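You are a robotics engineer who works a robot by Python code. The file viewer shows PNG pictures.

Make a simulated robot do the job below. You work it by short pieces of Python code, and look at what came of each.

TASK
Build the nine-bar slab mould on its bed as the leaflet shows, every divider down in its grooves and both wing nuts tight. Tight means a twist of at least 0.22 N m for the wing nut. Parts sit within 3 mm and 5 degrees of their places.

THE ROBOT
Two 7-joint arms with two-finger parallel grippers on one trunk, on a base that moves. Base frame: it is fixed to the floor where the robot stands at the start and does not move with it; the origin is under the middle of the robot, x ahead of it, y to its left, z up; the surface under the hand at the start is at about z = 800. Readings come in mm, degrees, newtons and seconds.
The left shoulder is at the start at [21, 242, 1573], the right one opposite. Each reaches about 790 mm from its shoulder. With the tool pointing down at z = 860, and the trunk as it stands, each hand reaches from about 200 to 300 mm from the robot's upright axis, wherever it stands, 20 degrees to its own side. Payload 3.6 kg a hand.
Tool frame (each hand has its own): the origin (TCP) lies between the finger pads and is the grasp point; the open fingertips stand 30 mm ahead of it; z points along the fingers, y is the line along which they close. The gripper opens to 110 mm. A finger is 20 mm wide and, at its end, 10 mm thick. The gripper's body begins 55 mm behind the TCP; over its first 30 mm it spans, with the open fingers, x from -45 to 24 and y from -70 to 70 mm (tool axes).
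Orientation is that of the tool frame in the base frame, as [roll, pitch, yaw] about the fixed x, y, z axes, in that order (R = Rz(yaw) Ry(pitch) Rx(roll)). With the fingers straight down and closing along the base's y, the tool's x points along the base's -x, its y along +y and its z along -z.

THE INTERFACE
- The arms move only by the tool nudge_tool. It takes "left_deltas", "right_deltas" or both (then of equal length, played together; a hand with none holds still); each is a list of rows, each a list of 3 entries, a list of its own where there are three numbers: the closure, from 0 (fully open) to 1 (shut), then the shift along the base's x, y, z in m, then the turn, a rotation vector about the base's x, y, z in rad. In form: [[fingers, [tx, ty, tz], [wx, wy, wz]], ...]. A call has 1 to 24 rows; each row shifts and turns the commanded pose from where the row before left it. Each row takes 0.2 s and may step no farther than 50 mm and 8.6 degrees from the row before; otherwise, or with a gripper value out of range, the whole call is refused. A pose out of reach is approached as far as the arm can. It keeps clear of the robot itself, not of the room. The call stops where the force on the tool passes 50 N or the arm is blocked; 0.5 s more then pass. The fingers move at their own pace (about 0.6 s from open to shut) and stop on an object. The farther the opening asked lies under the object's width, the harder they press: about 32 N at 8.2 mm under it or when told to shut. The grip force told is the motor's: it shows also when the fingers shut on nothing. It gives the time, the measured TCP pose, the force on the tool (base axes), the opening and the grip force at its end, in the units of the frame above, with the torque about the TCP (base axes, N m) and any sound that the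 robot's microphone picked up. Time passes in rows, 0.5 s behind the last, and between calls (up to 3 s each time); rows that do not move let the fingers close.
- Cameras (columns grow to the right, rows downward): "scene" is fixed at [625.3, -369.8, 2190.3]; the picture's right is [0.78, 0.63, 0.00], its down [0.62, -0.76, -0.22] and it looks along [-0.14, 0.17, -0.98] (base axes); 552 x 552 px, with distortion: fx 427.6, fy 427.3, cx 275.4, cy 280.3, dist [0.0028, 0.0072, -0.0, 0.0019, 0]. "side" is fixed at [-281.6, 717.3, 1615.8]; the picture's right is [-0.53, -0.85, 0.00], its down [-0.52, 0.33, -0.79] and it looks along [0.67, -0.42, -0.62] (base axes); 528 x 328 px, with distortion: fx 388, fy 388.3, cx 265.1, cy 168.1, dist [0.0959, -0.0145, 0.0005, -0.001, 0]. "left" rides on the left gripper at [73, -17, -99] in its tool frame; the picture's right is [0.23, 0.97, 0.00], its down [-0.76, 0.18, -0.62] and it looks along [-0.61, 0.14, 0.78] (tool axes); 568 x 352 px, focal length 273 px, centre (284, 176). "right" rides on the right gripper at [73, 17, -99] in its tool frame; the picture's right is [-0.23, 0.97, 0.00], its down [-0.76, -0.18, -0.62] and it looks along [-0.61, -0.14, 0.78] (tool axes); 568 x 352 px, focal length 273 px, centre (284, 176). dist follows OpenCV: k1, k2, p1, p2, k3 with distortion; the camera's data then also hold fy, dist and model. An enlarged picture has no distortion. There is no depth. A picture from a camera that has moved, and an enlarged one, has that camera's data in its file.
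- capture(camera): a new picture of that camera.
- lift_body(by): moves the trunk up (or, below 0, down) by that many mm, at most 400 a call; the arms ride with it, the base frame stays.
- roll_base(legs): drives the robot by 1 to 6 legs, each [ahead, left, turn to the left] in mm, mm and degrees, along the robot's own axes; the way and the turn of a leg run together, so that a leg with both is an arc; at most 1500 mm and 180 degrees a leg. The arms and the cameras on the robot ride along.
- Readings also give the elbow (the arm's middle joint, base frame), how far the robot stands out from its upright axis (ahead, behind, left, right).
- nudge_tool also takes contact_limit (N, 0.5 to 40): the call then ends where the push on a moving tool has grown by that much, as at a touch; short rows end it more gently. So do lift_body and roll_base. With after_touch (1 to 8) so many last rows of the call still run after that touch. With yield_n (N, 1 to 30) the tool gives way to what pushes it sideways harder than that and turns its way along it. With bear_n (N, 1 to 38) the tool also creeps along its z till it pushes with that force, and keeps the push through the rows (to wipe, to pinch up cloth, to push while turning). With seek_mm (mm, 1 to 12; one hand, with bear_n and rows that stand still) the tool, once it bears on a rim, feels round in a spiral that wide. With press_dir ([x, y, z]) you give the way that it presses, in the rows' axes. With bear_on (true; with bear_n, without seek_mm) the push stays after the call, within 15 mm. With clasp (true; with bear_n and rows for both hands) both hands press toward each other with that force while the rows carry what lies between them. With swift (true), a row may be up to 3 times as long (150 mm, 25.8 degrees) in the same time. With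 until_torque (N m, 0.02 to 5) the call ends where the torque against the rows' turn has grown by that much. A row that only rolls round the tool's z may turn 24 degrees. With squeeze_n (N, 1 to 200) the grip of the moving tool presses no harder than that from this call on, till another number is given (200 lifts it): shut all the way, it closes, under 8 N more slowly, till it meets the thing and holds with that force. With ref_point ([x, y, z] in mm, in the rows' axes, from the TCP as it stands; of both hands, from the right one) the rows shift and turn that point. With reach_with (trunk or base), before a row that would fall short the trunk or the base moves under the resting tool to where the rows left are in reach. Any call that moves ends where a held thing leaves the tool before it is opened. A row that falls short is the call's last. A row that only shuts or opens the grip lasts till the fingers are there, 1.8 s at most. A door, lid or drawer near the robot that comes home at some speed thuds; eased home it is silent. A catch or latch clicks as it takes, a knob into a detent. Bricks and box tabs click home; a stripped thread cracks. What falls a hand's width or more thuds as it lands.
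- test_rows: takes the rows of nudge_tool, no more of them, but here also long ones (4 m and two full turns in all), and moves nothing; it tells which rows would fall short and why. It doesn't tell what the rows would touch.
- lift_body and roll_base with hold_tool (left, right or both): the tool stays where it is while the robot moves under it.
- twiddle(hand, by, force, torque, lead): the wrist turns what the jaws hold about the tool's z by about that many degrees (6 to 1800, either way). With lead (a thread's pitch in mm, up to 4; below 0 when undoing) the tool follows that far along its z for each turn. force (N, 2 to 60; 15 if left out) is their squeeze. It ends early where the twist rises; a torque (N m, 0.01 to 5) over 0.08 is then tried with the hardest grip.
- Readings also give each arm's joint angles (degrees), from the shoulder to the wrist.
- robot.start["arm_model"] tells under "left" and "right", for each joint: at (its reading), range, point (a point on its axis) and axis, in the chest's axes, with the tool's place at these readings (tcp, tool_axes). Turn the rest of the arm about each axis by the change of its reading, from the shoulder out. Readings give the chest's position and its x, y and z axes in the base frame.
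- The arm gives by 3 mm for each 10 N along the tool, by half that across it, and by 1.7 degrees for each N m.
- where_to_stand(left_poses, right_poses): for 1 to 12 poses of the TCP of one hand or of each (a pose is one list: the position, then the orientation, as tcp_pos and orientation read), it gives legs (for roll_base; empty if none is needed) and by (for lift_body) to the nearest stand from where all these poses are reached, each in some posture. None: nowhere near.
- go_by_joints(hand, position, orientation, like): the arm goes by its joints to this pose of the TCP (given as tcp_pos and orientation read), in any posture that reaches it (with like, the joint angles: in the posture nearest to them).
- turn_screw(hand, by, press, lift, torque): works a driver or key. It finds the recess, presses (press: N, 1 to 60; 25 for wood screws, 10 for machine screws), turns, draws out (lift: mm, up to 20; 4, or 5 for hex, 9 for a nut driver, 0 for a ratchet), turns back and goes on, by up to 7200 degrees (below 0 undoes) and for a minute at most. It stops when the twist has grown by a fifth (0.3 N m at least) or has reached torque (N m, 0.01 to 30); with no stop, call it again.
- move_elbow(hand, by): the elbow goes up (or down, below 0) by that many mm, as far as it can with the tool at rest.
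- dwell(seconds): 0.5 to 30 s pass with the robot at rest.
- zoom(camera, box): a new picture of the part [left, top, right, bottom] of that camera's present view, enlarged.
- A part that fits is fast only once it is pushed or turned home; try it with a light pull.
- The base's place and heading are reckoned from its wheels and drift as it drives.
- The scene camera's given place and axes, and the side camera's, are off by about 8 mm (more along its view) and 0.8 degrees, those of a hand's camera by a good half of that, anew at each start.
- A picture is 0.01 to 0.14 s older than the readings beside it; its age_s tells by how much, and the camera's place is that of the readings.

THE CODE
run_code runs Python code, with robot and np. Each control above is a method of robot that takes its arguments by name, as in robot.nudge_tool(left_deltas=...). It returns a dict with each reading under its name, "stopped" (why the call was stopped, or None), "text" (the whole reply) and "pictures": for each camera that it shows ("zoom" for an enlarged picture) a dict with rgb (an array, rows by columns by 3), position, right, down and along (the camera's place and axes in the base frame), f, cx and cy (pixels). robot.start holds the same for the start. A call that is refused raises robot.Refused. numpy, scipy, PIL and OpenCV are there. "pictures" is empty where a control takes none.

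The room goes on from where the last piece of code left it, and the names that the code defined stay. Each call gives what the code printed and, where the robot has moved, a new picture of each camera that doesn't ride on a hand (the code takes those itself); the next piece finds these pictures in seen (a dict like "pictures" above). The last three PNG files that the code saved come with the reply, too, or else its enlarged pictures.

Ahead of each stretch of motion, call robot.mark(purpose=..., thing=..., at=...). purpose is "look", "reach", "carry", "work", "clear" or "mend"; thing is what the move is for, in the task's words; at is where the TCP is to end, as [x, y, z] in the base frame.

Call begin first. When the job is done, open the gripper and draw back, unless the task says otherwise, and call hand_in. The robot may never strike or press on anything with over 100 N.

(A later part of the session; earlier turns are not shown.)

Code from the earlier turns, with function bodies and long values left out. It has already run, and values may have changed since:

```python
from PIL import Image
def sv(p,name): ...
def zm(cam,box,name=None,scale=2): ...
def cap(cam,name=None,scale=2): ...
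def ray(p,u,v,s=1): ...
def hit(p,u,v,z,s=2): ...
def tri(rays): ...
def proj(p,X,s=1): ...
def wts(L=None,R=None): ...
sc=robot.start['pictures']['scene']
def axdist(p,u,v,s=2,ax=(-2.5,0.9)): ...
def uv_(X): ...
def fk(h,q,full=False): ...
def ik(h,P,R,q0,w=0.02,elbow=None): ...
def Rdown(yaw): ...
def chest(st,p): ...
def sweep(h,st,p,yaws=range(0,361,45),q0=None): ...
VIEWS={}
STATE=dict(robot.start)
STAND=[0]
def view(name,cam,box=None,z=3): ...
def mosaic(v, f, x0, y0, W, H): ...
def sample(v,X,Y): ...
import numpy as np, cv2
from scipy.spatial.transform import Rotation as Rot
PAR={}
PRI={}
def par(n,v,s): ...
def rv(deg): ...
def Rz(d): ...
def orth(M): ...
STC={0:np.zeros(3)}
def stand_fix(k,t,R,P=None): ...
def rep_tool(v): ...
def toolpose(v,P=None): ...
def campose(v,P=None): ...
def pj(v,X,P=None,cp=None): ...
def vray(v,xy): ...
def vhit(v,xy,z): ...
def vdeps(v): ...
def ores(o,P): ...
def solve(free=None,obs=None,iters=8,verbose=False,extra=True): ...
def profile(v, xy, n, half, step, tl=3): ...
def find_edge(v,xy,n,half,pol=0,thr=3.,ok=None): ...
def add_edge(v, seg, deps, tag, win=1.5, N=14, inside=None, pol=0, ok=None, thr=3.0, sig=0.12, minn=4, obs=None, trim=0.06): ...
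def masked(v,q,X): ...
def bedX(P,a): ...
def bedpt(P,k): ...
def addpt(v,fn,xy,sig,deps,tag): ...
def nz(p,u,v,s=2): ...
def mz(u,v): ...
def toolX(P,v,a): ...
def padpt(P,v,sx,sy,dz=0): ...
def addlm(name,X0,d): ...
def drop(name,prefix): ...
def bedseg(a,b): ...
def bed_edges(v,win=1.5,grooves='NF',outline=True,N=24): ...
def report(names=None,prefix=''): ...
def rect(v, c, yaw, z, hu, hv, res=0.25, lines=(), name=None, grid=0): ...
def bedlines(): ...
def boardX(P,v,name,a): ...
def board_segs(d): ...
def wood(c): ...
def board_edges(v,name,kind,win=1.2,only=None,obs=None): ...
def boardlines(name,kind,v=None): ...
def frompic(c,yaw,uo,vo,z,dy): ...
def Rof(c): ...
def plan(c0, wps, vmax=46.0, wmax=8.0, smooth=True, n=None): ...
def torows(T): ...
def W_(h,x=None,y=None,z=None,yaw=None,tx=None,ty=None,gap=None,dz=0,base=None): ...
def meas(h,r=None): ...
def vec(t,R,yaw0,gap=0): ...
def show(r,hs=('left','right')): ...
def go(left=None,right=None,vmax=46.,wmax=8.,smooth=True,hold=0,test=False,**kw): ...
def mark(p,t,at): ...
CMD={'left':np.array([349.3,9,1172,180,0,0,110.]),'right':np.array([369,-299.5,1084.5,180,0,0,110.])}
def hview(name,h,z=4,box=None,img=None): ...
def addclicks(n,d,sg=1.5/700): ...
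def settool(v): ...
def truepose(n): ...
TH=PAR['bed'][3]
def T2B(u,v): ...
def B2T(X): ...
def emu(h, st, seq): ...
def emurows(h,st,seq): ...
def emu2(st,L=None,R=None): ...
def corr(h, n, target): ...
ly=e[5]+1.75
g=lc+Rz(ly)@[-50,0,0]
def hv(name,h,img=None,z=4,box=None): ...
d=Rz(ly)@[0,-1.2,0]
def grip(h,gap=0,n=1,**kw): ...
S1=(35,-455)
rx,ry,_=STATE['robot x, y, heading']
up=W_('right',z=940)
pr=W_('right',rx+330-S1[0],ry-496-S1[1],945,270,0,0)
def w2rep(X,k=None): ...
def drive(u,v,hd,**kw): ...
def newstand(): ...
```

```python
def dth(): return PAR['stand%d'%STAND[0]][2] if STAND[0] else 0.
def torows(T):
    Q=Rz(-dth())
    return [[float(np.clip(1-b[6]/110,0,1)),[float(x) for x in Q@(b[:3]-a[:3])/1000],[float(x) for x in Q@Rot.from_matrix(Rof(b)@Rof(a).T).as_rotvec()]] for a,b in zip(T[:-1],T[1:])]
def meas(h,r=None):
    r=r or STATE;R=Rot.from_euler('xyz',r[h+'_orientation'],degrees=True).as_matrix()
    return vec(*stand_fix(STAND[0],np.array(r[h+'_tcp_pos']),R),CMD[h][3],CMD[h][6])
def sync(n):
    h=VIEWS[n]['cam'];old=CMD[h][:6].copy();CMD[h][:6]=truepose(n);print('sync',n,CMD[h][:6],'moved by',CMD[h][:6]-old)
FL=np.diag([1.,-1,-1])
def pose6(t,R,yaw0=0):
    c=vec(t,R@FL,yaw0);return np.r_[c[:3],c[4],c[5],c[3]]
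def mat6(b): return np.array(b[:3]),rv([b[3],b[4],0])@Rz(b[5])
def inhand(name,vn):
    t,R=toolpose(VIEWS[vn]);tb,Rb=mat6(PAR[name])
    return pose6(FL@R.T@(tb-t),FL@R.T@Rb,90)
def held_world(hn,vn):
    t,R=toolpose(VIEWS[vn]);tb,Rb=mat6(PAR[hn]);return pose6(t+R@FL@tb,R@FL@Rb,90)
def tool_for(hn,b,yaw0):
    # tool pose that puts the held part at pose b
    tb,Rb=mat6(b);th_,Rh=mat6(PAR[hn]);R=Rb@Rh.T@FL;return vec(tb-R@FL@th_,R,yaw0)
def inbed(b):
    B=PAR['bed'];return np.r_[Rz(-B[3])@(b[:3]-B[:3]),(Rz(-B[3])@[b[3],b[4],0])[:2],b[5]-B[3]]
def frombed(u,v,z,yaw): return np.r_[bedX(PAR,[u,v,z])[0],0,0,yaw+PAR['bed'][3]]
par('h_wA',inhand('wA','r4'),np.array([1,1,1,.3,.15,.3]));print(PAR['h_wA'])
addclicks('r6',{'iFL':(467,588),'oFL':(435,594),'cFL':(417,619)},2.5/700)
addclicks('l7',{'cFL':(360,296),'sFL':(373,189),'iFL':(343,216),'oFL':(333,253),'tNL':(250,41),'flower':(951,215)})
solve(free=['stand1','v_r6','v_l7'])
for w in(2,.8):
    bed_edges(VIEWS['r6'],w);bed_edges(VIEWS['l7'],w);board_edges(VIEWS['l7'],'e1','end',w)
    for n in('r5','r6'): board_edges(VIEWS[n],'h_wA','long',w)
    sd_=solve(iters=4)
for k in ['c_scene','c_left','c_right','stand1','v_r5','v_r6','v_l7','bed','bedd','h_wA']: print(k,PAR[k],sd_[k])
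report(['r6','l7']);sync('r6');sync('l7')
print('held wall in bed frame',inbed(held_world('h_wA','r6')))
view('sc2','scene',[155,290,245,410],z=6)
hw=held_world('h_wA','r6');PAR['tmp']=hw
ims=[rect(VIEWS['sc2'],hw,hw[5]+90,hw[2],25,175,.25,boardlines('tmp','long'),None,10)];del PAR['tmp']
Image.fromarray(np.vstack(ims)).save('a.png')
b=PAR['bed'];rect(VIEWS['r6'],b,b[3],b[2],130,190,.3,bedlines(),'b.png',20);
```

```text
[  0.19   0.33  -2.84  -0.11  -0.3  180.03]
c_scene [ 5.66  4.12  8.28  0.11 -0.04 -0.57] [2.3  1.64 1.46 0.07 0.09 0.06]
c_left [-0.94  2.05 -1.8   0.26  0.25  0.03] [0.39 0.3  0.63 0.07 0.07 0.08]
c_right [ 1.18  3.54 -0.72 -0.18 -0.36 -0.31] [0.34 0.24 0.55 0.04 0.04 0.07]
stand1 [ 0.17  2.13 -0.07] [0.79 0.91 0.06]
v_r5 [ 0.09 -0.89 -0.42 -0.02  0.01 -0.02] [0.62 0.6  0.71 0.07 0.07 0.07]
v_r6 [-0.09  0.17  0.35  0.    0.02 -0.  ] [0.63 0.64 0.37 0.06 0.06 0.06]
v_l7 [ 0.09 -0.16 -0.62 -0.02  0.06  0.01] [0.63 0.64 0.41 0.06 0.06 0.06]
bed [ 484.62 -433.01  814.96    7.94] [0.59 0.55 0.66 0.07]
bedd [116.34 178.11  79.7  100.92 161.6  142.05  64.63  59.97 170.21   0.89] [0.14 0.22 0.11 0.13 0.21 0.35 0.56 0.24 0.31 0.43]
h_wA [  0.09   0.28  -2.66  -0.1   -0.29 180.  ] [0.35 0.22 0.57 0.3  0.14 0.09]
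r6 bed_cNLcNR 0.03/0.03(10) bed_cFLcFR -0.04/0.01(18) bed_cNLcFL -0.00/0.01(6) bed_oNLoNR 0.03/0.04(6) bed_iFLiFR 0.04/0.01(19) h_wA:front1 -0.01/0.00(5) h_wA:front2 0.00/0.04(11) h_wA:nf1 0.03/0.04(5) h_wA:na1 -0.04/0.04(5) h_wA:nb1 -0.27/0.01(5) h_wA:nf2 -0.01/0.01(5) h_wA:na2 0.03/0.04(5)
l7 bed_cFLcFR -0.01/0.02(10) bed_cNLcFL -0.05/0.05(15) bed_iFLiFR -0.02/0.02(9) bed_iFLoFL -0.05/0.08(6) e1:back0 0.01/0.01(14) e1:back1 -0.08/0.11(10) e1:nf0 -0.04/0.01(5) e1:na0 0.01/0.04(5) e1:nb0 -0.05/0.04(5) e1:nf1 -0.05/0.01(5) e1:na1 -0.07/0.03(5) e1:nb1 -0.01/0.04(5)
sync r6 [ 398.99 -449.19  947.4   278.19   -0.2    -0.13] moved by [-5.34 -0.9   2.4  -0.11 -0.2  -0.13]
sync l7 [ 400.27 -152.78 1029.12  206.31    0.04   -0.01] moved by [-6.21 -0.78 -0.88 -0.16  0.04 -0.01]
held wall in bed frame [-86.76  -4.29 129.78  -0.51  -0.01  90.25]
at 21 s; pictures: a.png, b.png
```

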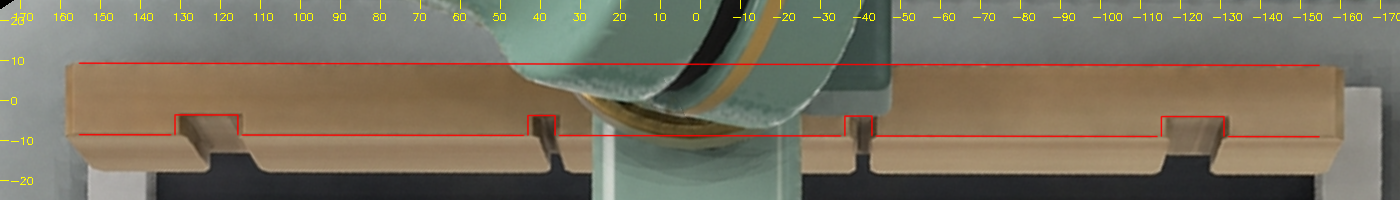

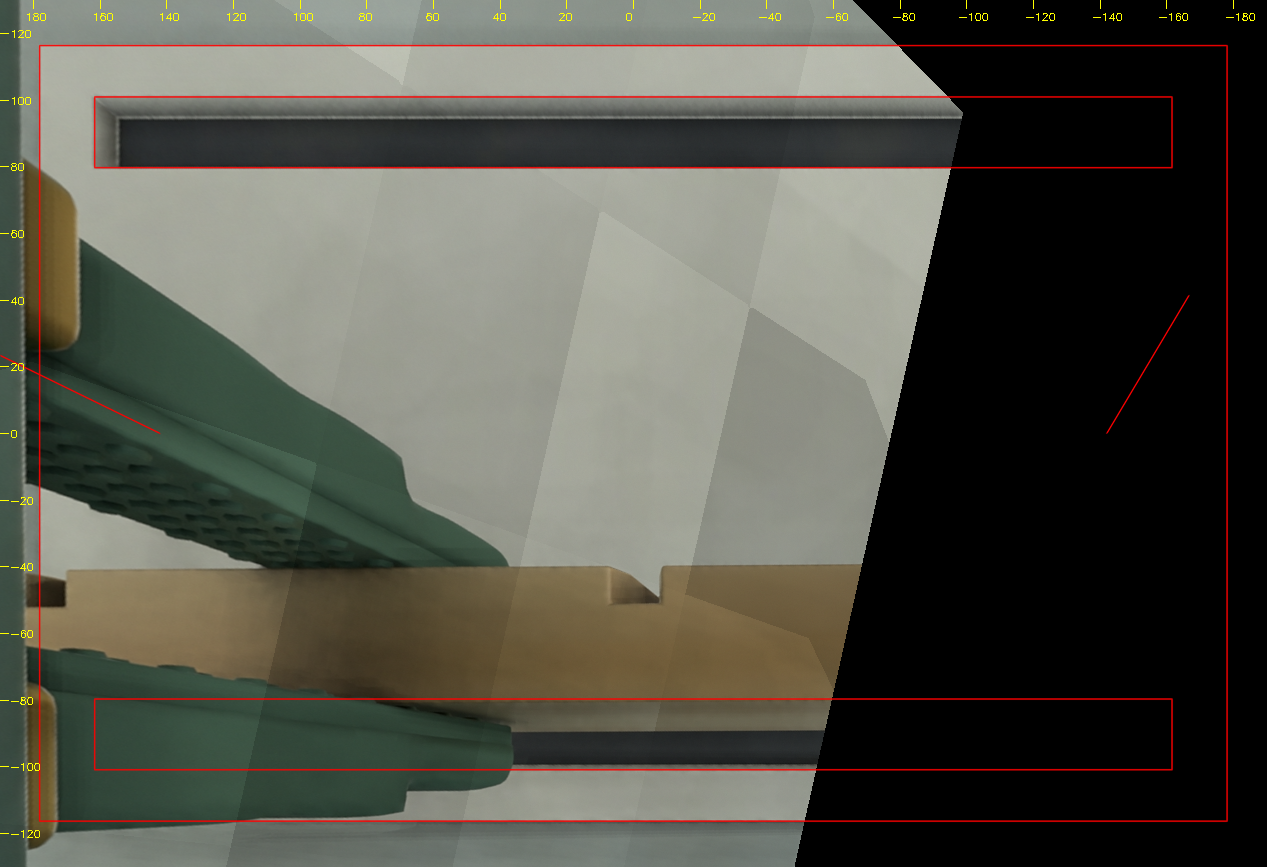

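```python
def boardX(P,v,name,a):
    b=P[name];X=np.atleast_2d(a)@(rv([b[3],b[4],0])@Rz(b[5])).T+b[:3]
    return toolX(P,v.get('with',v),X*[1,-1,-1]) if name.startswith('h_') else X
def vdeps(v):
    d=['c_'+v['cam']]
    if v['cam'] in('left','right'): d+=['v_'+v['name']]+(['stand%d'%v['stand']] if v['stand'] else [])
    if 'with' in v: d+=vdeps(v['with'])[1:]
    return d
def scview(name,X,pad=25,z=6,hand=None):
    q=proj(sc,np.array(X,float));lo=q.min(0)-pad/3.2;hi=q.max(0)+pad/3.2
    v=view(name,'scene',[lo[0],lo[1],hi[0],hi[1]],z)
    if hand: v['with']=VIEWS[hand]
    return v
VIEWS['sc2']['with']=VIEWS['r6']
print(board_edges(VIEWS['sc2'],'h_wA','long',1.0))
solve(free=['v_r6','h_wA','stand1','v_l7','v_r5'],iters=4);print(PAR['h_wA'],inbed(held_world('h_wA','r6')));report(['sc2']);sync('r6')
GU=(PAR['bedd'][2]+PAR['bedd'][3])/2
tg=tool_for('h_wA',frombed(-GU,0,55,90),270);print(tg)
mark('carry','long wall',tg-[0,0,10,0,0,0,0])
go(right=[W_('right',z=tg[2]+30,base=tg),tg],vmax=25)
def place_check(hn,kind,vn,sn,h='right',img='a.png',L=160):
    hv(vn,h,'b.png')
    hw=held_world(hn,vn);scview(sn,[hw[:3]+Rz(hw[5])@[s*L,0,0] for s in(1,-1)],hand=vn)
    for w in(2,.8):
        bed_edges(VIEWS[vn],w);board_edges(VIEWS[vn],hn,kind,w);board_edges(VIEWS[sn],hn,kind,w)
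        s=solve(free=['v_'+vn,hn],iters=4)
    report([vn,sn]);hw=held_world(hn,vn);print(hn,PAR[hn],'in bed',inbed(hw),'sd',s['v_'+vn]);sync(vn)
    rect(VIEWS[sn],hw,hw[5]+90,hw[2],30,L+15,.25,boardlines(hn,kind,VIEWS[sn])+bedlines(),img,10)
place_check('h_wA','long','r7','sc3')
```

```text
{'back0': 10, 'back1': 10, 'nf0': 5, 'na0': 0, 'nb0': 0, 'nf1': 5, 'na1': 0, 'nb1': 0, 'nf2': 0, 'na2': 0, 'nb2': 0, 'nf3': 5, 'na3': 0, 'nb3': 0}
[  0.13   0.26  -2.59  -0.02  -0.34 179.98] [-86.82  -4.25 129.8   -0.57  -0.1   90.22]
sc2 h_wA:back0 0.12/0.05(10) h_wA:back1 0.11/0.08(10) h_wA:nf0 0.26/0.06(5) h_wA:nf1 -0.02/0.09(5) h_wA:nf3 0.18/0.05(5)
sync r6 [ 398.94 -449.11  947.35  278.17   -0.21   -0.15] moved by [-0.05  0.07 -0.05 -0.01 -0.01 -0.02]
[ 394.9  -445.41  872.56  277.96    0.34    0.03    0.  ]
t 22.9 stopped: None {"right joints allow a turn about the tool's z of": [30.0, -280.0]}
  right [ 395.03 -443.2   871.9   278.12    0.62   -0.11] cmd [ 394.9  -445.41  872.56  277.96    0.34    0.03] F [-0.1, 0.7, -2.0] T [0.05, 0.01, 0.01] gap 17.4 grip 32.0 
     q [ 10.   5. -46. 108. 135. 140.  85.] elbow [237.7, -683.1, 995.5]
r7 cam-implied minus reading (tool axes) [ 1.73  0.58 -0.5 ] [-0.11  0.01 -0.05]
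r7 bed_cNLcNR 0.06/0.03(6) bed_cFLcFR -0.06/0.02(7) bed_iFLiFR 0.06/0.03(10) h_wA:front1 -0.01/0.01(4) h_wA:front2 0.02/0.03(11) h_wA:nf1 0.02/0.03(5) h_wA:na1 0.07/0.01(4) h_wA:nb1 -0.20/0.02(3) h_wA:nf2 -0.02/0.00(5) h_wA:na2 -0.04/0.06(5)
sc3 h_wA:back0 0.17/0.06(9) h_wA:back1 0.13/0.04(10) h_wA:nf0 0.10/0.03(5) h_wA:na0 0.13/0.01(5) h_wA:nb0 -0.08/0.10(4) h_wA:nf1 0.02/0.08(5) h_wA:na1 0.00/0.03(5) h_wA:nb1 -0.18/0.08(3) h_wA:na2 -0.09/0.05(5) h_wA:nb2 0.06/0.06(5) h_wA:nf3 0.07/0.06(5) h_wA:na3 0.00/0.03(5) h_wA:nb3 0.20/0.04(5)
h_wA [  0.18   0.27  -2.58   0.08  -0.31 179.98] in bed [-89.83   1.05  54.76   0.24  -0.13  90.19] sd [0.07 0.08 0.2  0.05 0.06 0.03]
sync r7 [ 395.21 -444.26  872.3   278.15    0.55    0.02] moved by [ 0.31  1.15 -0.25  0.19  0.21 -0.  ]
at 23 s; pictures: scene, side, b.png, a.png
```

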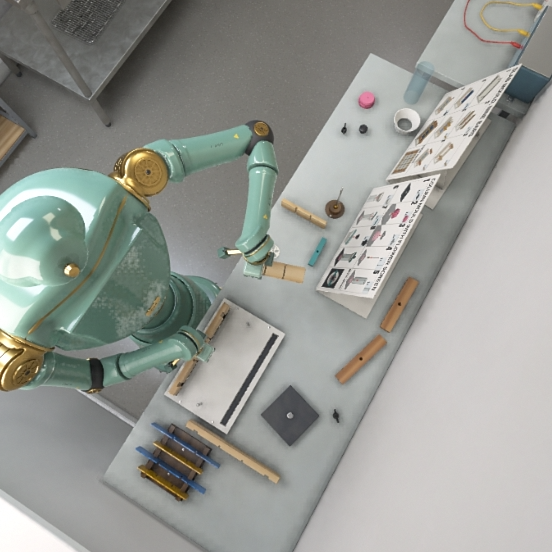

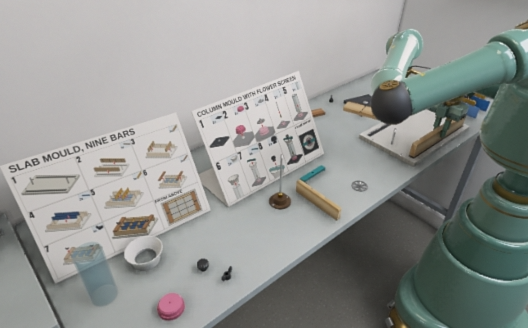

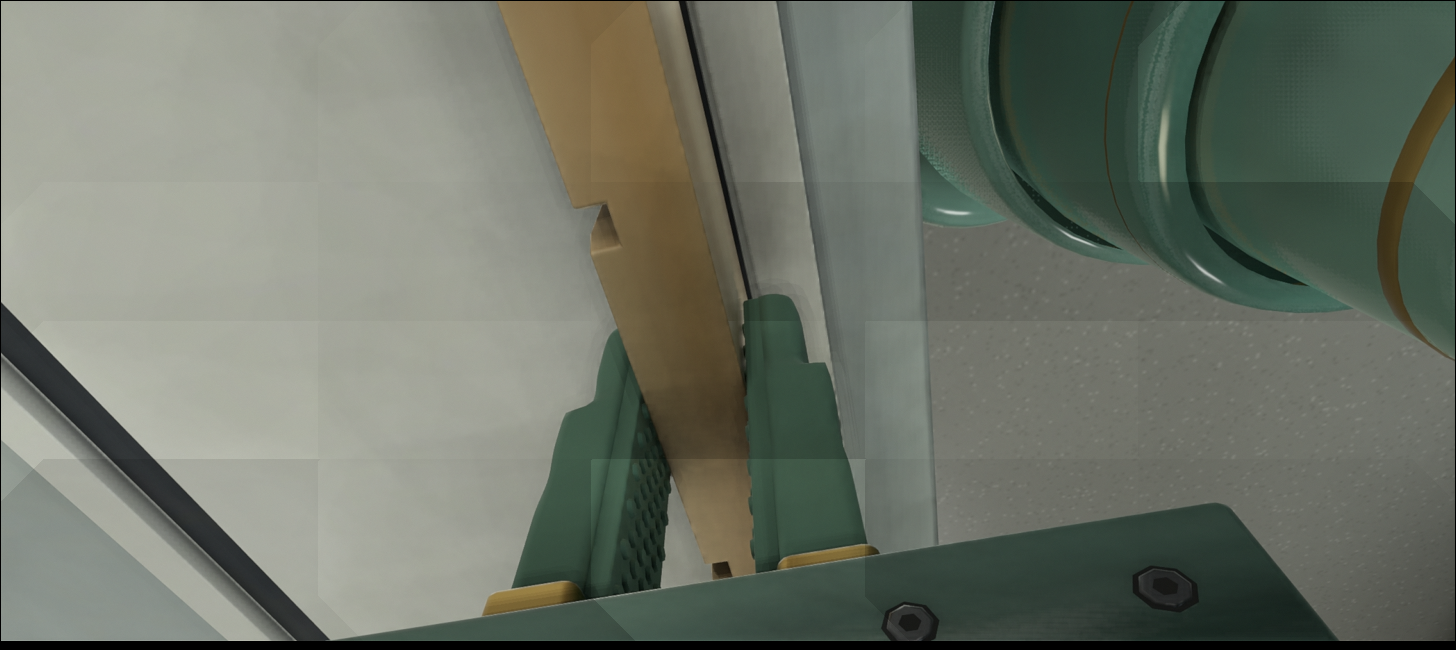

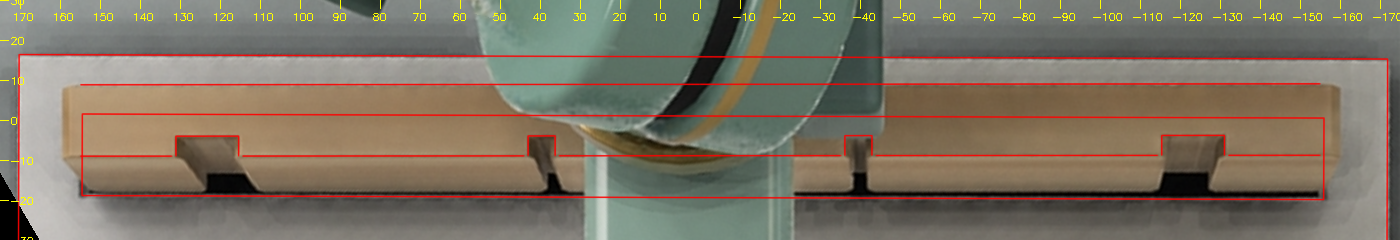

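```python
tg=tool_for('h_wA',frombed(-GU,0,53,90),270)
mark('carry','long wall',tg-[0,0,8,0,0,0,0])
r=go(right=[tg,W_('right',dz=-12,base=tg)],vmax=2.2,smooth=False,contact_limit=8)
place_check('h_wA','long','r8','sc4')
```

```text
t 24.8 stopped: stopped in row 7 (right hand): the force on the tool changed by as much as was asked; the commanded pose now lies on the row's line, as far along as the tool got {"right joints allow a turn about the tool's z of": [30.0, -280.0], 'stopped in row 7 (right hand)': "the force on the tool changed by as much as was asked; the commanded pose now lies on the row's line, as far along as the tool got"}
  right [ 395.63 -446.1   862.6   277.82    0.3     0.04] cmd [ 394.89 -445.35  858.55  277.96    0.3     0.12] F [0.0, 0.0, -1.9] T [0.02, 0.0, 0.01] gap 17.4 grip 31.7 
     q [  9.   4. -45. 107. 135. 137.  85.] elbow [233.6, -677.4, 991.5]
r8 cam-implied minus reading (tool axes) [-0.18 -0.17 -1.3 ] [-0.15 -0.05  0.06]
r8 bed_cNLcNR 0.07/0.02(6) bed_cFLcFR -0.05/0.01(5) bed_iFLiFR 0.06/0.01(8) h_wA:front1 -0.04/0.04(4) h_wA:front2 -0.00/0.03(10) h_wA:nf1 -0.02/0.02(5) h_wA:na1 0.07/0.01(4) h_wA:nb1 0.31/0.01(3) h_wA:nf2 0.02/0.01(5) h_wA:na2 0.02/0.06(4)
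sc4 h_wA:back0 0.18/0.06(9) h_wA:back1 0.12/0.04(10) h_wA:nf0 0.09/0.02(5) h_wA:na0 0.10/0.00(5) h_wA:nb0 -0.08/0.12(4) h_wA:nf1 -0.04/0.11(5) h_wA:na1 -0.00/0.04(5) h_wA:nb1 -0.08/0.03(4) h_wA:na2 -0.06/0.05(5) h_wA:nb2 0.11/0.02(5) h_wA:nf3 0.12/0.05(5) h_wA:na3 0.07/0.01(5) h_wA:nb3 0.18/0.03(5)
h_wA [  0.17   0.27  -2.6    0.15  -0.34 179.99] in bed [-90.2   -0.64  45.58  -0.04   0.01  89.88] sd [0.06 0.06 0.2  0.06 0.06 0.03]
sync r8 [ 395.08 -445.98  863.14  277.83    0.27    0.2 ] moved by [-0.55  0.12  0.54  0.01 -0.03  0.16]
at 25 s; pictures: scene, side, b.png, a.png
```

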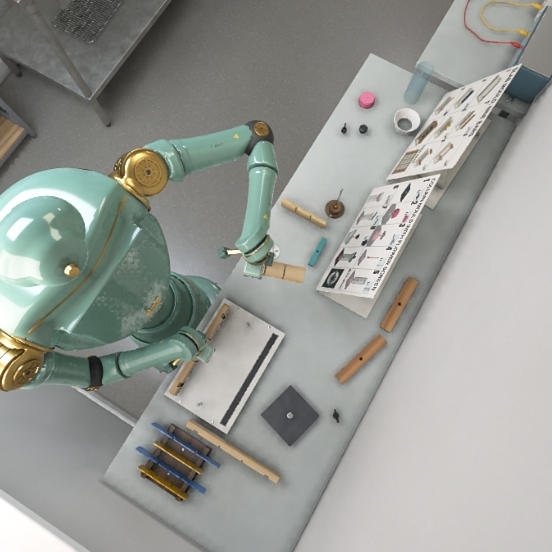

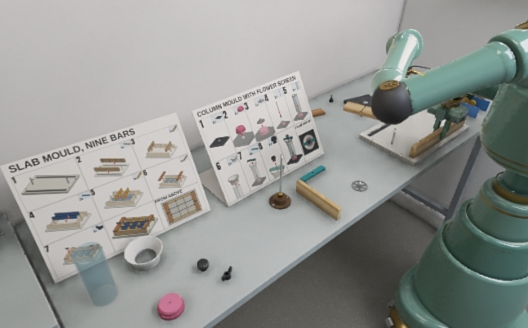

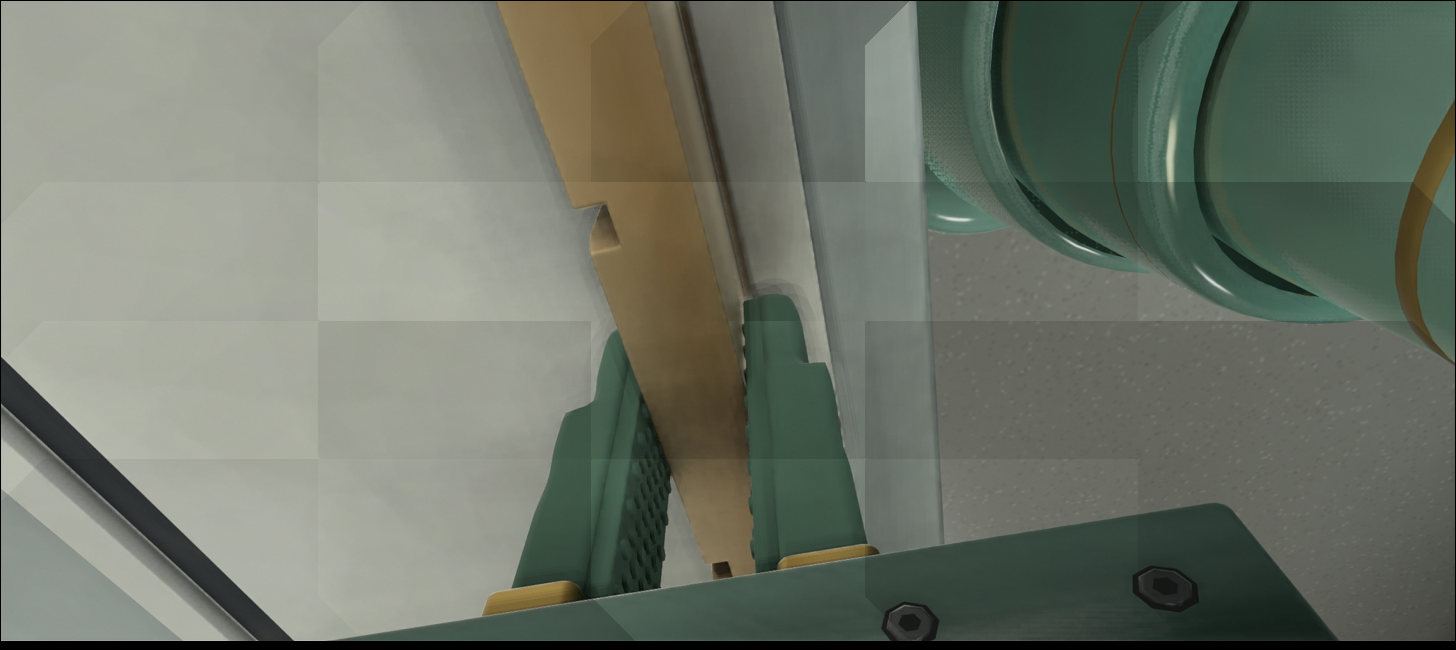

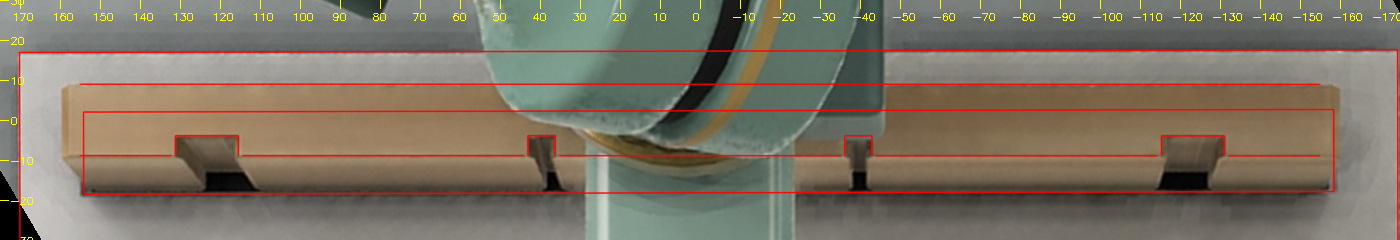

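```python
hw=held_world('h_wA','r8');par('pA',np.r_[hw[:2],hw[2]-.5,0,0,hw[5]],np.array([1,1,1,1e-6,1e-6,.3]))
mark('clear','long wall',CMD['right']+[0,0,60,0,0,0,0])
grip('right',46)
b=PAR['wB'];pre=np.array([b[0],b[1],925,360+b[5],0,0,64])
mark('reach','second long wall',[b[0],b[1],851])
go(right=[W_('right',z=925,tx=0,ty=0),pre])
hv('r9','right','a.png')
for w in(2.5,.8):
    bed_edges(VIEWS['r9'],w);board_edges(VIEWS['r9'],'wB','long',w);s=solve(free=['v_r9','wB','stand1'],iters=4)
report(['r9']);sync('r9');print(PAR['wB'],PAR['stand1'],PAR['v_r9'])
```

```text
t 25.4 stopped: None {"right joints allow a turn about the tool's z of": [30.0, -280.0]}
  right [ 395.23 -446.5   862.3   277.82    0.28    0.14] cmd [ 395.08 -445.98  863.14  277.83    0.27    0.2 ] F [-0.6, -0.1, 0.0] T [0.01, -0.01, 0.01] gap 46.2 grip 0.0 
     q [  9.   4. -45. 107. 135. 137.  85.] elbow [231.7, -678.0, 993.8]
t 28.7 stopped: None {"right joints allow a turn about the tool's z of": [230.0, -140.0]}
  right [ 667.   -614.57  927.5   368.22    0.      0.  ] cmd [ 667.91 -616.15  925.    368.16    0.      0.  ] F [0.2, -0.3, 0.5] T [0.04, 0.0, 0.0] gap 62.7 grip 0.0 
     q [ 40.   8. -12.  71. 145. 133. -40.] elbow [392.0, -694.7, 1070.6]
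r9 cam-implied minus reading (tool axes) [-1.33  1.31  0.45] [-0.02  0.04 -0.04]
r9 bed_cFLcFR 0.19/0.06(18) bed_cNRcFR 0.10/0.04(13) bed_oFLoFR 0.12/0.05(17) bed_iFRoFR 0.03/0.05(6) wB:back0 -0.01/0.05(12) wB:back1 0.05/0.02(5) wB:nf0 -0.38/0.22(4) wB:nb0 0.00/0.01(5) wB:nf1 0.06/0.05(5) wB:na1 -0.02/0.03(5) wB:nb1 0.03/0.00(5) wB:nf2 0.10/0.03(5) wB:na2 -0.01/0.02(5) wB:nb2 0.02/0.02(5)
sync r9 [ 667.26 -614.04  926.87  368.15   -0.02   -0.06] moved by [-0.65  2.11  1.87 -0.   -0.02 -0.06]
[ 667.93 -616.18  847.93    0.      0.      8.17] [ 0.12  2.2  -0.08] [ 0.83  1.28 -0.4  -0.02 -0.04 -0.08]
at 29 s; pictures: scene, side, a.png
```

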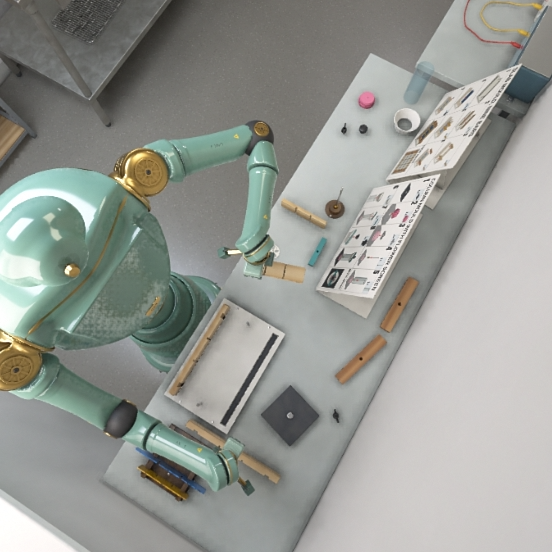

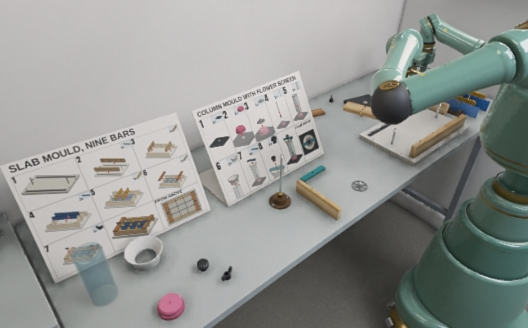

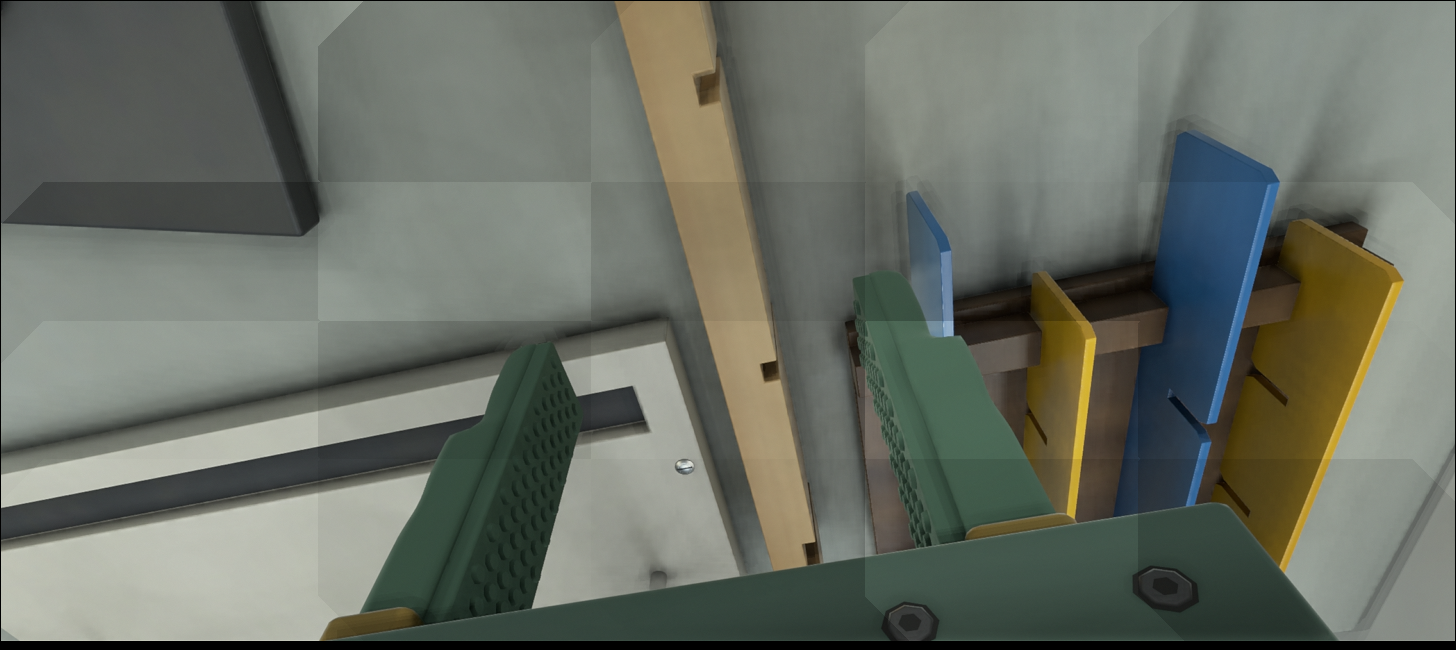

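```python
b=PAR['wB'];tg=np.array([b[0],b[1],851,360+b[5],0,0,64])
mark('reach','second long wall',tg)
go(right=[W_('right',z=900,base=tg),tg],vmax=25)
grip('right')
hv('r10','right','a.png')
bed_edges(VIEWS['r10'],2);solve(free=['v_r10'],iters=4);bed_edges(VIEWS['r10'],.8);solve(free=['v_r10'],iters=4);sync('r10')
par('h_wB',inhand('wB','r10'),np.array([1,1,1,.3,.15,.3]));print(PAR['h_wB'])
for w in(2,.8): board_edges(VIEWS['r10'],'h_wB','long',w);solve(free=['h_wB'],iters=4)
print(PAR['h_wB']);report(['r10'])
```

```text
t 30.5 stopped: None {"right joints allow a turn about the tool's z of": [220.0, -140.0]}
  right [ 667.29 -617.88  850.8   368.02    0.2     0.03] cmd [ 667.93 -616.18  851.    368.17    0.      0.  ] F [-0.1, 0.0, 0.0] T [-0.03, -0.04, 0.01] gap 62.7 grip 0.0 
     q [ 39.  -0.   2.  56. 143. 111. -37.] elbow [381.0, -656.8, 1061.5]
t 31.8 stopped: None {"right joints allow a turn about the tool's z of": [220.0, -140.0]}
  right [ 667.49 -618.18  851.2   368.02    0.1     0.01] cmd [ 667.93 -616.18  851.    368.17    0.      0.  ] F [-0.2, 0.5, -0.2] T [-0.04, 0.01, 0.0] gap 17.6 grip 31.8 
     q [ 39.  -0.   2.  56. 143. 111. -37.] elbow [381.0, -656.8, 1061.5]
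r10 cam-implied minus reading (tool axes) [1.69 1.23 0.11] [ 0.07 -0.02 -0.01]
sync r10 [ 670.33 -618.4   850.51  367.99    0.12    0.03] moved by [ 2.4  -2.22 -0.49 -0.18  0.12  0.03]
[-2.07  2.53 -2.59 -0.12 -0.02  0.18]
[-1.97  0.74 -2.78 -0.08 -0.02  0.  ]
r10 bed_cFLcFR 0.12/0.01(12) bed_oFLoFR 0.10/0.00(12) h_wB:back1 -0.03/0.01(5) h_wB:nf2 -0.10/0.06(5) h_wB:na2 -0.14/0.02(5) h_wB:nb2 -0.13/0.01(4)
at 32 s; pictures: scene, side, a.png
```

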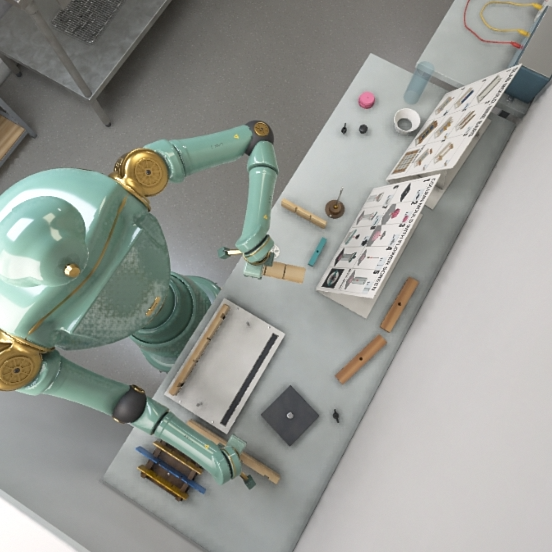

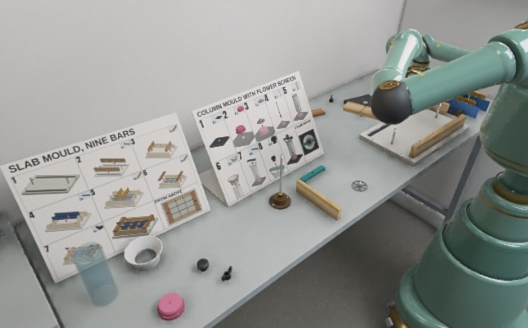

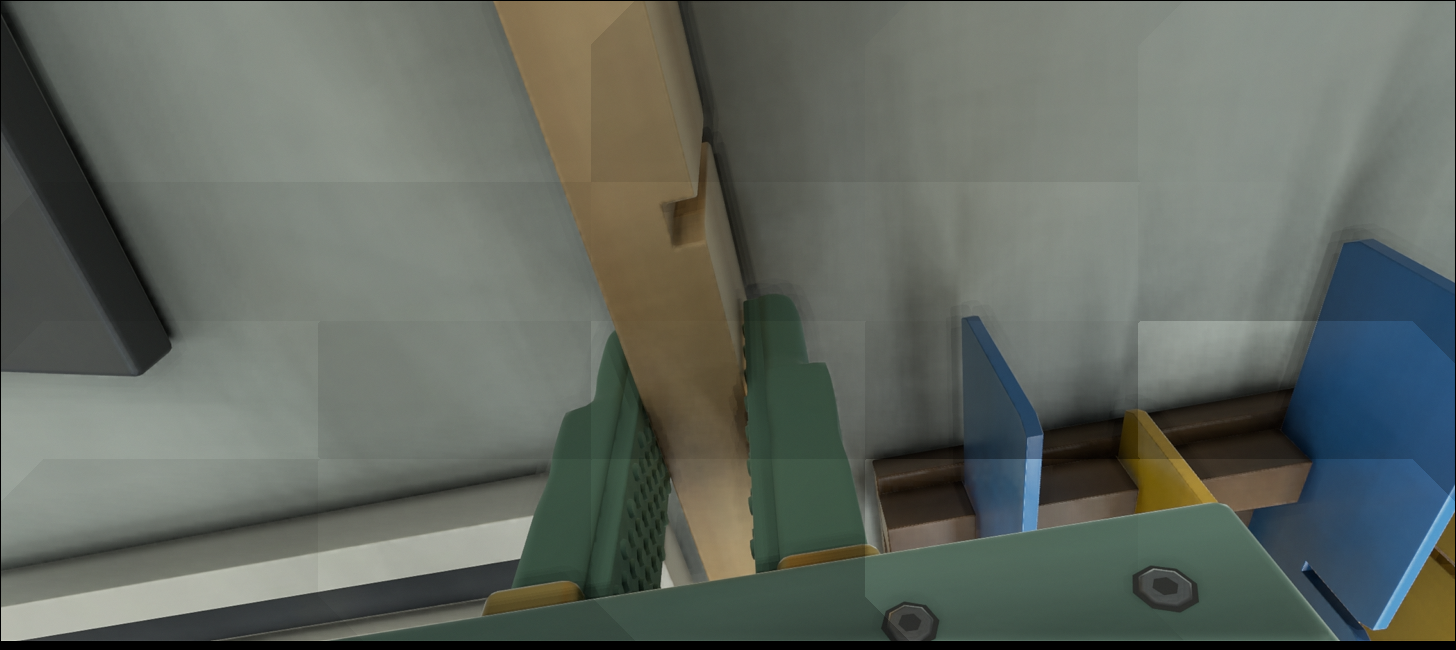

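```python
PRI['h_wB'][0][1]=.3;PRI['h_wB'][0][5]=0;PRI['h_wB'][1][1]=.3;solve(free=['h_wB'],iters=4);print(PAR['h_wB'])
tg=tool_for('h_wB',frombed(GU,0,56,-90),270);print(tg)
mark('carry','second long wall',tg-[0,0,11,0,0,0,0])
go(right=[W_('right',z=948),W_('right',z=948,base=tg),W_('right',dz=25,base=tg),tg],vmax=40,wmax=7.5)
place_check('h_wB','long','r11','sc5')
```

```text
[-1.79  0.56 -2.24 -0.09 -0.03  0.05]
[ 573.75 -422.38  873.21  277.9     0.04   -0.08    0.  ]
TEST 19 right hand would fall short: row 17 (row 17: the arm would meet the robot's body; short by 19.0 mm and 1.0 degrees; another posture of the arm reaches the last pose; with reach_with the robot looks for a place from which the rows are in reach)
r11 cam-implied minus reading (tool axes) [1.69 1.23 0.11] [ 0.07 -0.02 -0.01]
r11 bed_cFLcFR 0.11/0.02(12) bed_oFLoFR 0.10/0.01(12) h_wB:back0 0.06/0.11(4) h_wB:back1 -0.04/0.05(5) h_wB:nf2 -0.05/0.06(5) h_wB:na2 -0.14/0.03(5) h_wB:nb2 -0.14/0.00(4)
sc5 h_wB:front3 0.01/0.03(14) h_wB:front4 -0.00/0.03(14) h_wB:nf2 0.02/0.02(5) h_wB:na2 0.18/0.03(5) h_wB:nb2 0.14/0.04(5) h_wB:nf3 -0.00/0.03(5) h_wB:na3 0.13/0.01(5) h_wB:nb3 0.19/0.03(5)
h_wB [-1.89  0.56 -2.52 -0.06 -0.07  0.13] in bed [ 156.55 -207.75   33.17    0.07   -0.05    0.18] sd [0.21 0.18 0.27 0.06 0.07 0.05]
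sync r11 [ 670.32 -617.42  850.65  367.99    0.12    0.03] moved by [-0.01  0.98  0.14  0.    0.   -0.  ]
at 32 s; pictures: scene, side, b.png, a.png
```

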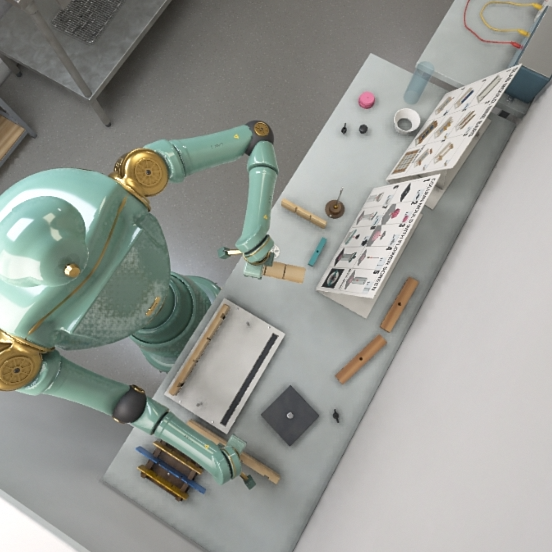

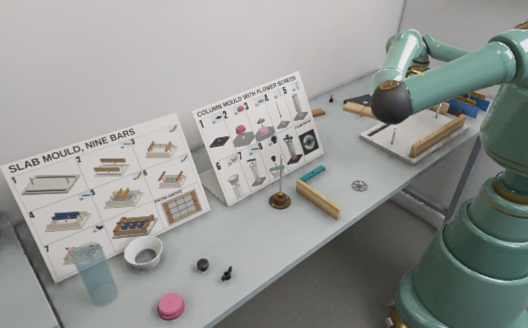

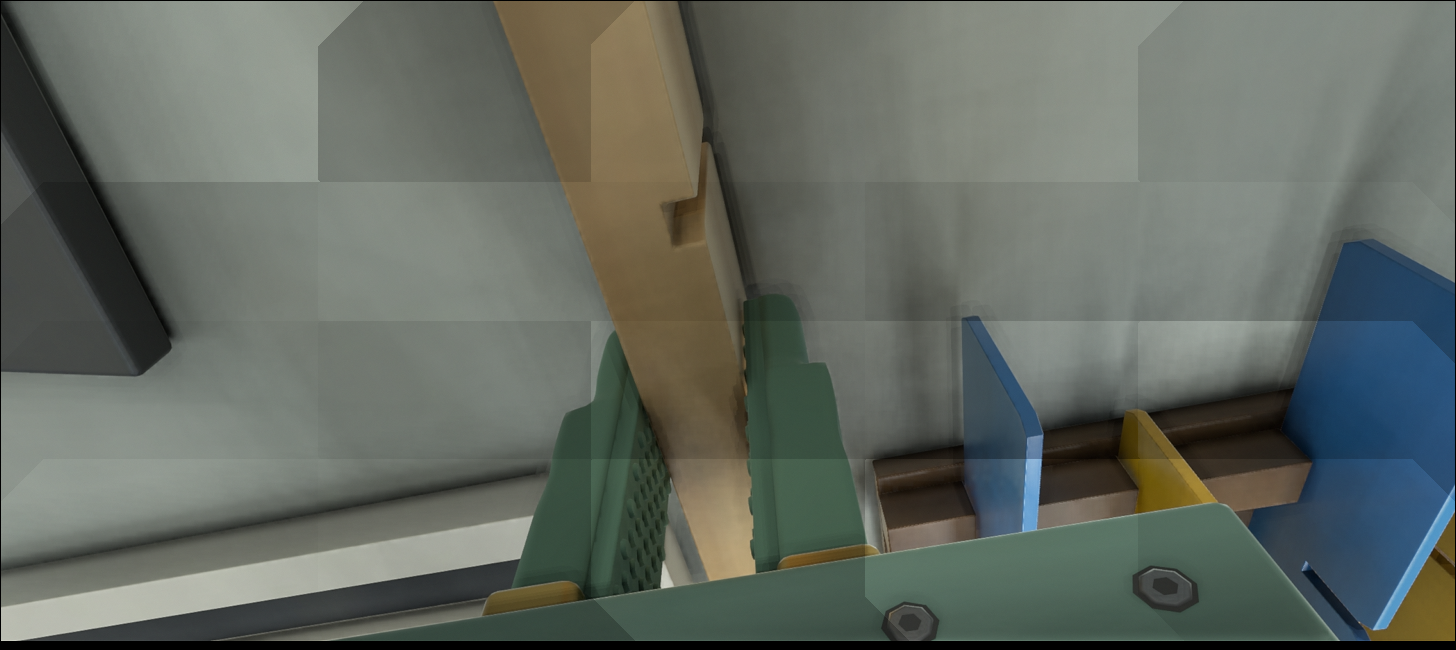

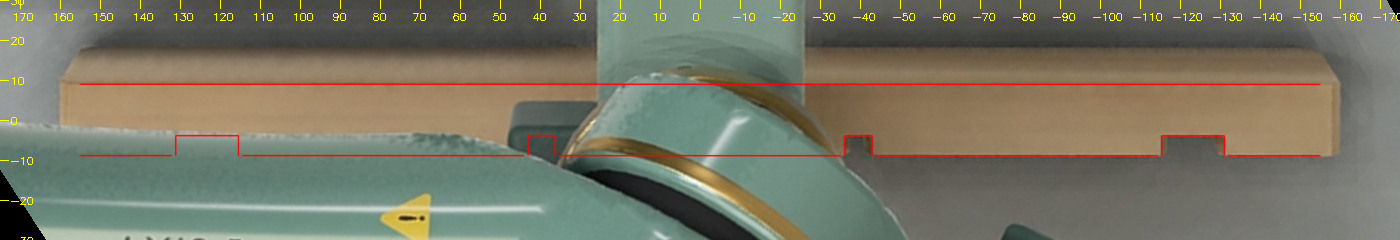

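```python
_go=go
def go(*a,**k):
    r=_go(*a,**k)
    if r is None and not k.get('test'): raise SystemExit('not moved')
    return r
tg=tool_for('h_wB',frombed(GU,0,56,-90),270)
for zt,vm in[(940,40),(948,30),(940,30),(936,46)]:
    go(right=[W_('right',z=zt),W_('right',z=zt-10,base=tg),W_('right',dz=25,base=tg),tg],vmax=vm,wmax=7.5,test=True)
```

```text
TEST 18 right hand would fall short: row 15 (row 15: the arm would meet the robot's body; short by 9.0 mm and 3.0 degrees; another posture of the arm reaches the last pose; with reach_with the robot looks for a place from which the rows are in reach)
TEST 20 right hand would fall short: row 17 (row 17: the arm would meet the robot's body; short by 16.0 mm and 4.0 degrees; another posture of the arm reaches the last pose; with reach_with the robot looks for a place from which the rows are in reach)
TEST 19 right hand would fall short: row 16 (row 16: the arm would meet the robot's body; short by 14.0 mm and 5.0 degrees; another posture of the arm reaches the last pose; with reach_with the robot looks for a place from which the rows are in reach)
TEST 18 right hand would fall short: row 15 (row 15: the arm would meet the robot's body; short by 9.0 mm and 3.0 degrees; another posture of the arm reaches the last pose; with reach_with the robot looks for a place from which the rows are in reach)
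at 32 s; pictures: scene, side
```

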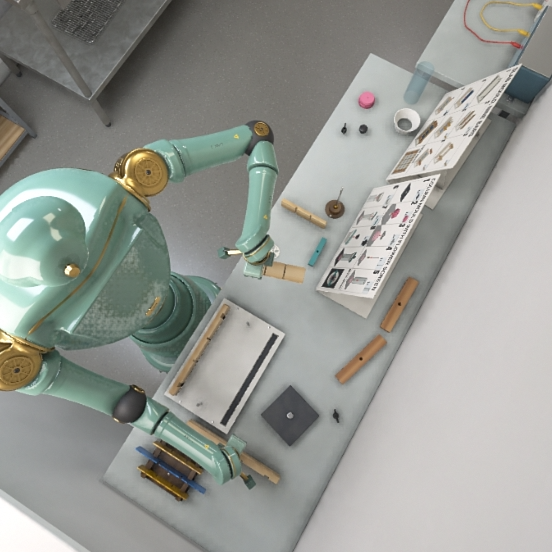

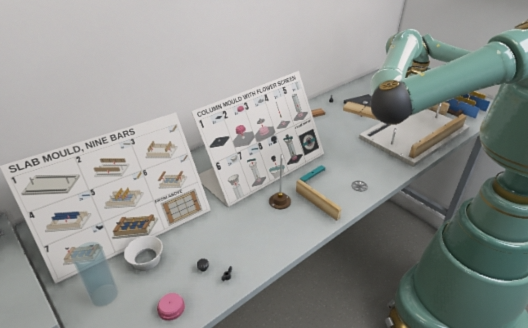

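```python
c0=CMD['right'];up=W_('right',z=946)
def mix(a,b,f,**k):
    c=a+(b-a)*f
    return W_('right',base=c,**k)
top=W_('right',z=940,base=tg)
for f,y in[(.3,300),(.5,290),(.8,340),(.6,345)]:
    try: go(right=[up,mix(up,top,f,yaw=y),top,W_('right',dz=25,base=tg),tg],vmax=40,wmax=8,test=True)
    except ValueError as e: print(e)
go(right=[up,top],vmax=40,wmax=8,test=True)
go(right=[up,W_('right',x=top[0]-40,base=top),top,tg],vmax=40,wmax=8,test=True)
```

```text
TEST 19 right hand would fall short: row 17 (row 17: the arm would meet the robot's body; short by 27.0 mm and 2.0 degrees; another posture of the arm reaches the last pose; with reach_with the robot looks for a place from which the rows are in reach)
TEST 19 right hand would fall short: row 17 (row 17: the arm would meet the robot's body; short by 27.0 mm and 2.0 degrees; another posture of the arm reaches the last pose; with reach_with the robot looks for a place from which the rows are in reach)
TEST 19 right hand would fall short: row 17 (row 17: the arm would meet the robot's body; short by 24.0 mm and 3.0 degrees; another posture of the arm reaches the last pose; with reach_with the robot looks for a place from which the rows are in reach)
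TEST 18 right hand would fall short: row 15 (row 15: the arm would meet the robot's body; short by 11.0 mm and 6.0 degrees; another posture of the arm reaches the last pose; with reach_with the robot looks for a place from which the rows are in reach)
TEST 16 right hand would fall short: row 15 (row 15: the arm would meet the robot's body; short by 7.0 mm and 3.0 degrees; another posture of the arm reaches the last pose; with reach_with the robot looks for a place from which the rows are in reach)
TEST 19 right hand would fall short: row 17 (row 17: the arm would meet the robot's body; short by 26.0 mm and 0.0 degrees; another posture of the arm reaches the last pose; with reach_with the robot looks for a place from which the rows are in reach)
at 32 s; pictures: scene, side
```

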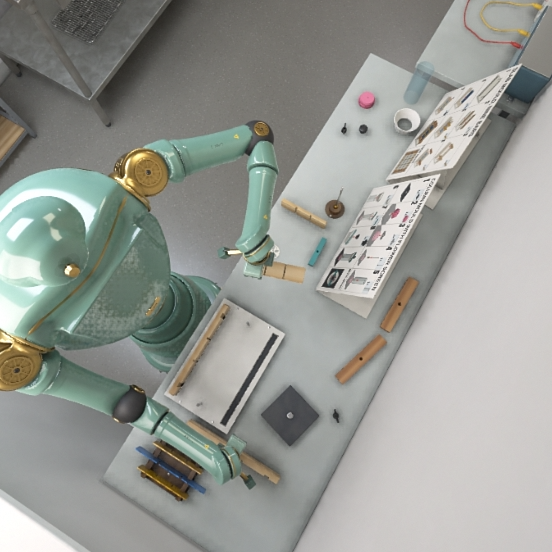

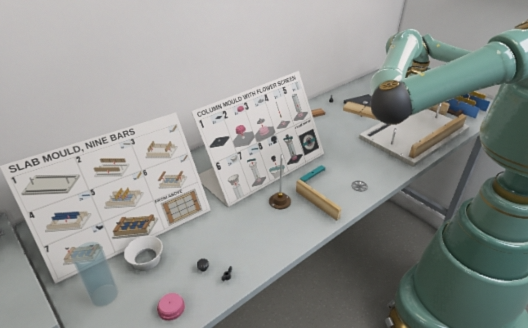

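```python
mark('carry','second long wall',tg-[0,0,11,0,0,0,0])
d=Rz(TH)@[0,-35,0];near=top.copy();near[:3]+=d
go(right=[up,near],vmax=40,wmax=8)
r=robot.move_elbow(hand='right',by=50);show(r,('right',))
go(right=[W_('right',dz=35,base=tg),tg],vmax=25,test=True)
```

```text
t 35.8 stopped: None {"right joints allow a turn about the tool's z of": [0.0, -250.0]}
  right [ 576.41 -456.35  938.3   278.02   -0.01    0.1 ] cmd [ 578.61 -457.14  940.    277.82    0.07   -0.05] F [0.2, -0.5, -1.8] T [0.0, 0.02, 0.02] gap 17.6 grip 31.5 
     q [ 31. -12. -17.  83. 117. 148.  49.] elbow [330.7, -588.5, 1047.0]
t 37.0 stopped: None {'right hand out of reach, approached as far as the arm can': 'row 1'}
  right [ 576.61 -456.45  938.2   278.22    0.11   -0.08] cmd [ 578.61 -457.14  940.    277.82    0.07   -0.05] F [0.6, -0.9, -1.6] T [-0.02, 0.01, -0.01] gap 17.6 grip 32.3 
     q [ 42.   7. -43.  83. 160. 136.  83.] elbow [387.8, -671.9, 1070.1]
TEST 6 every row is in reach
at 37 s; pictures: scene, side
```

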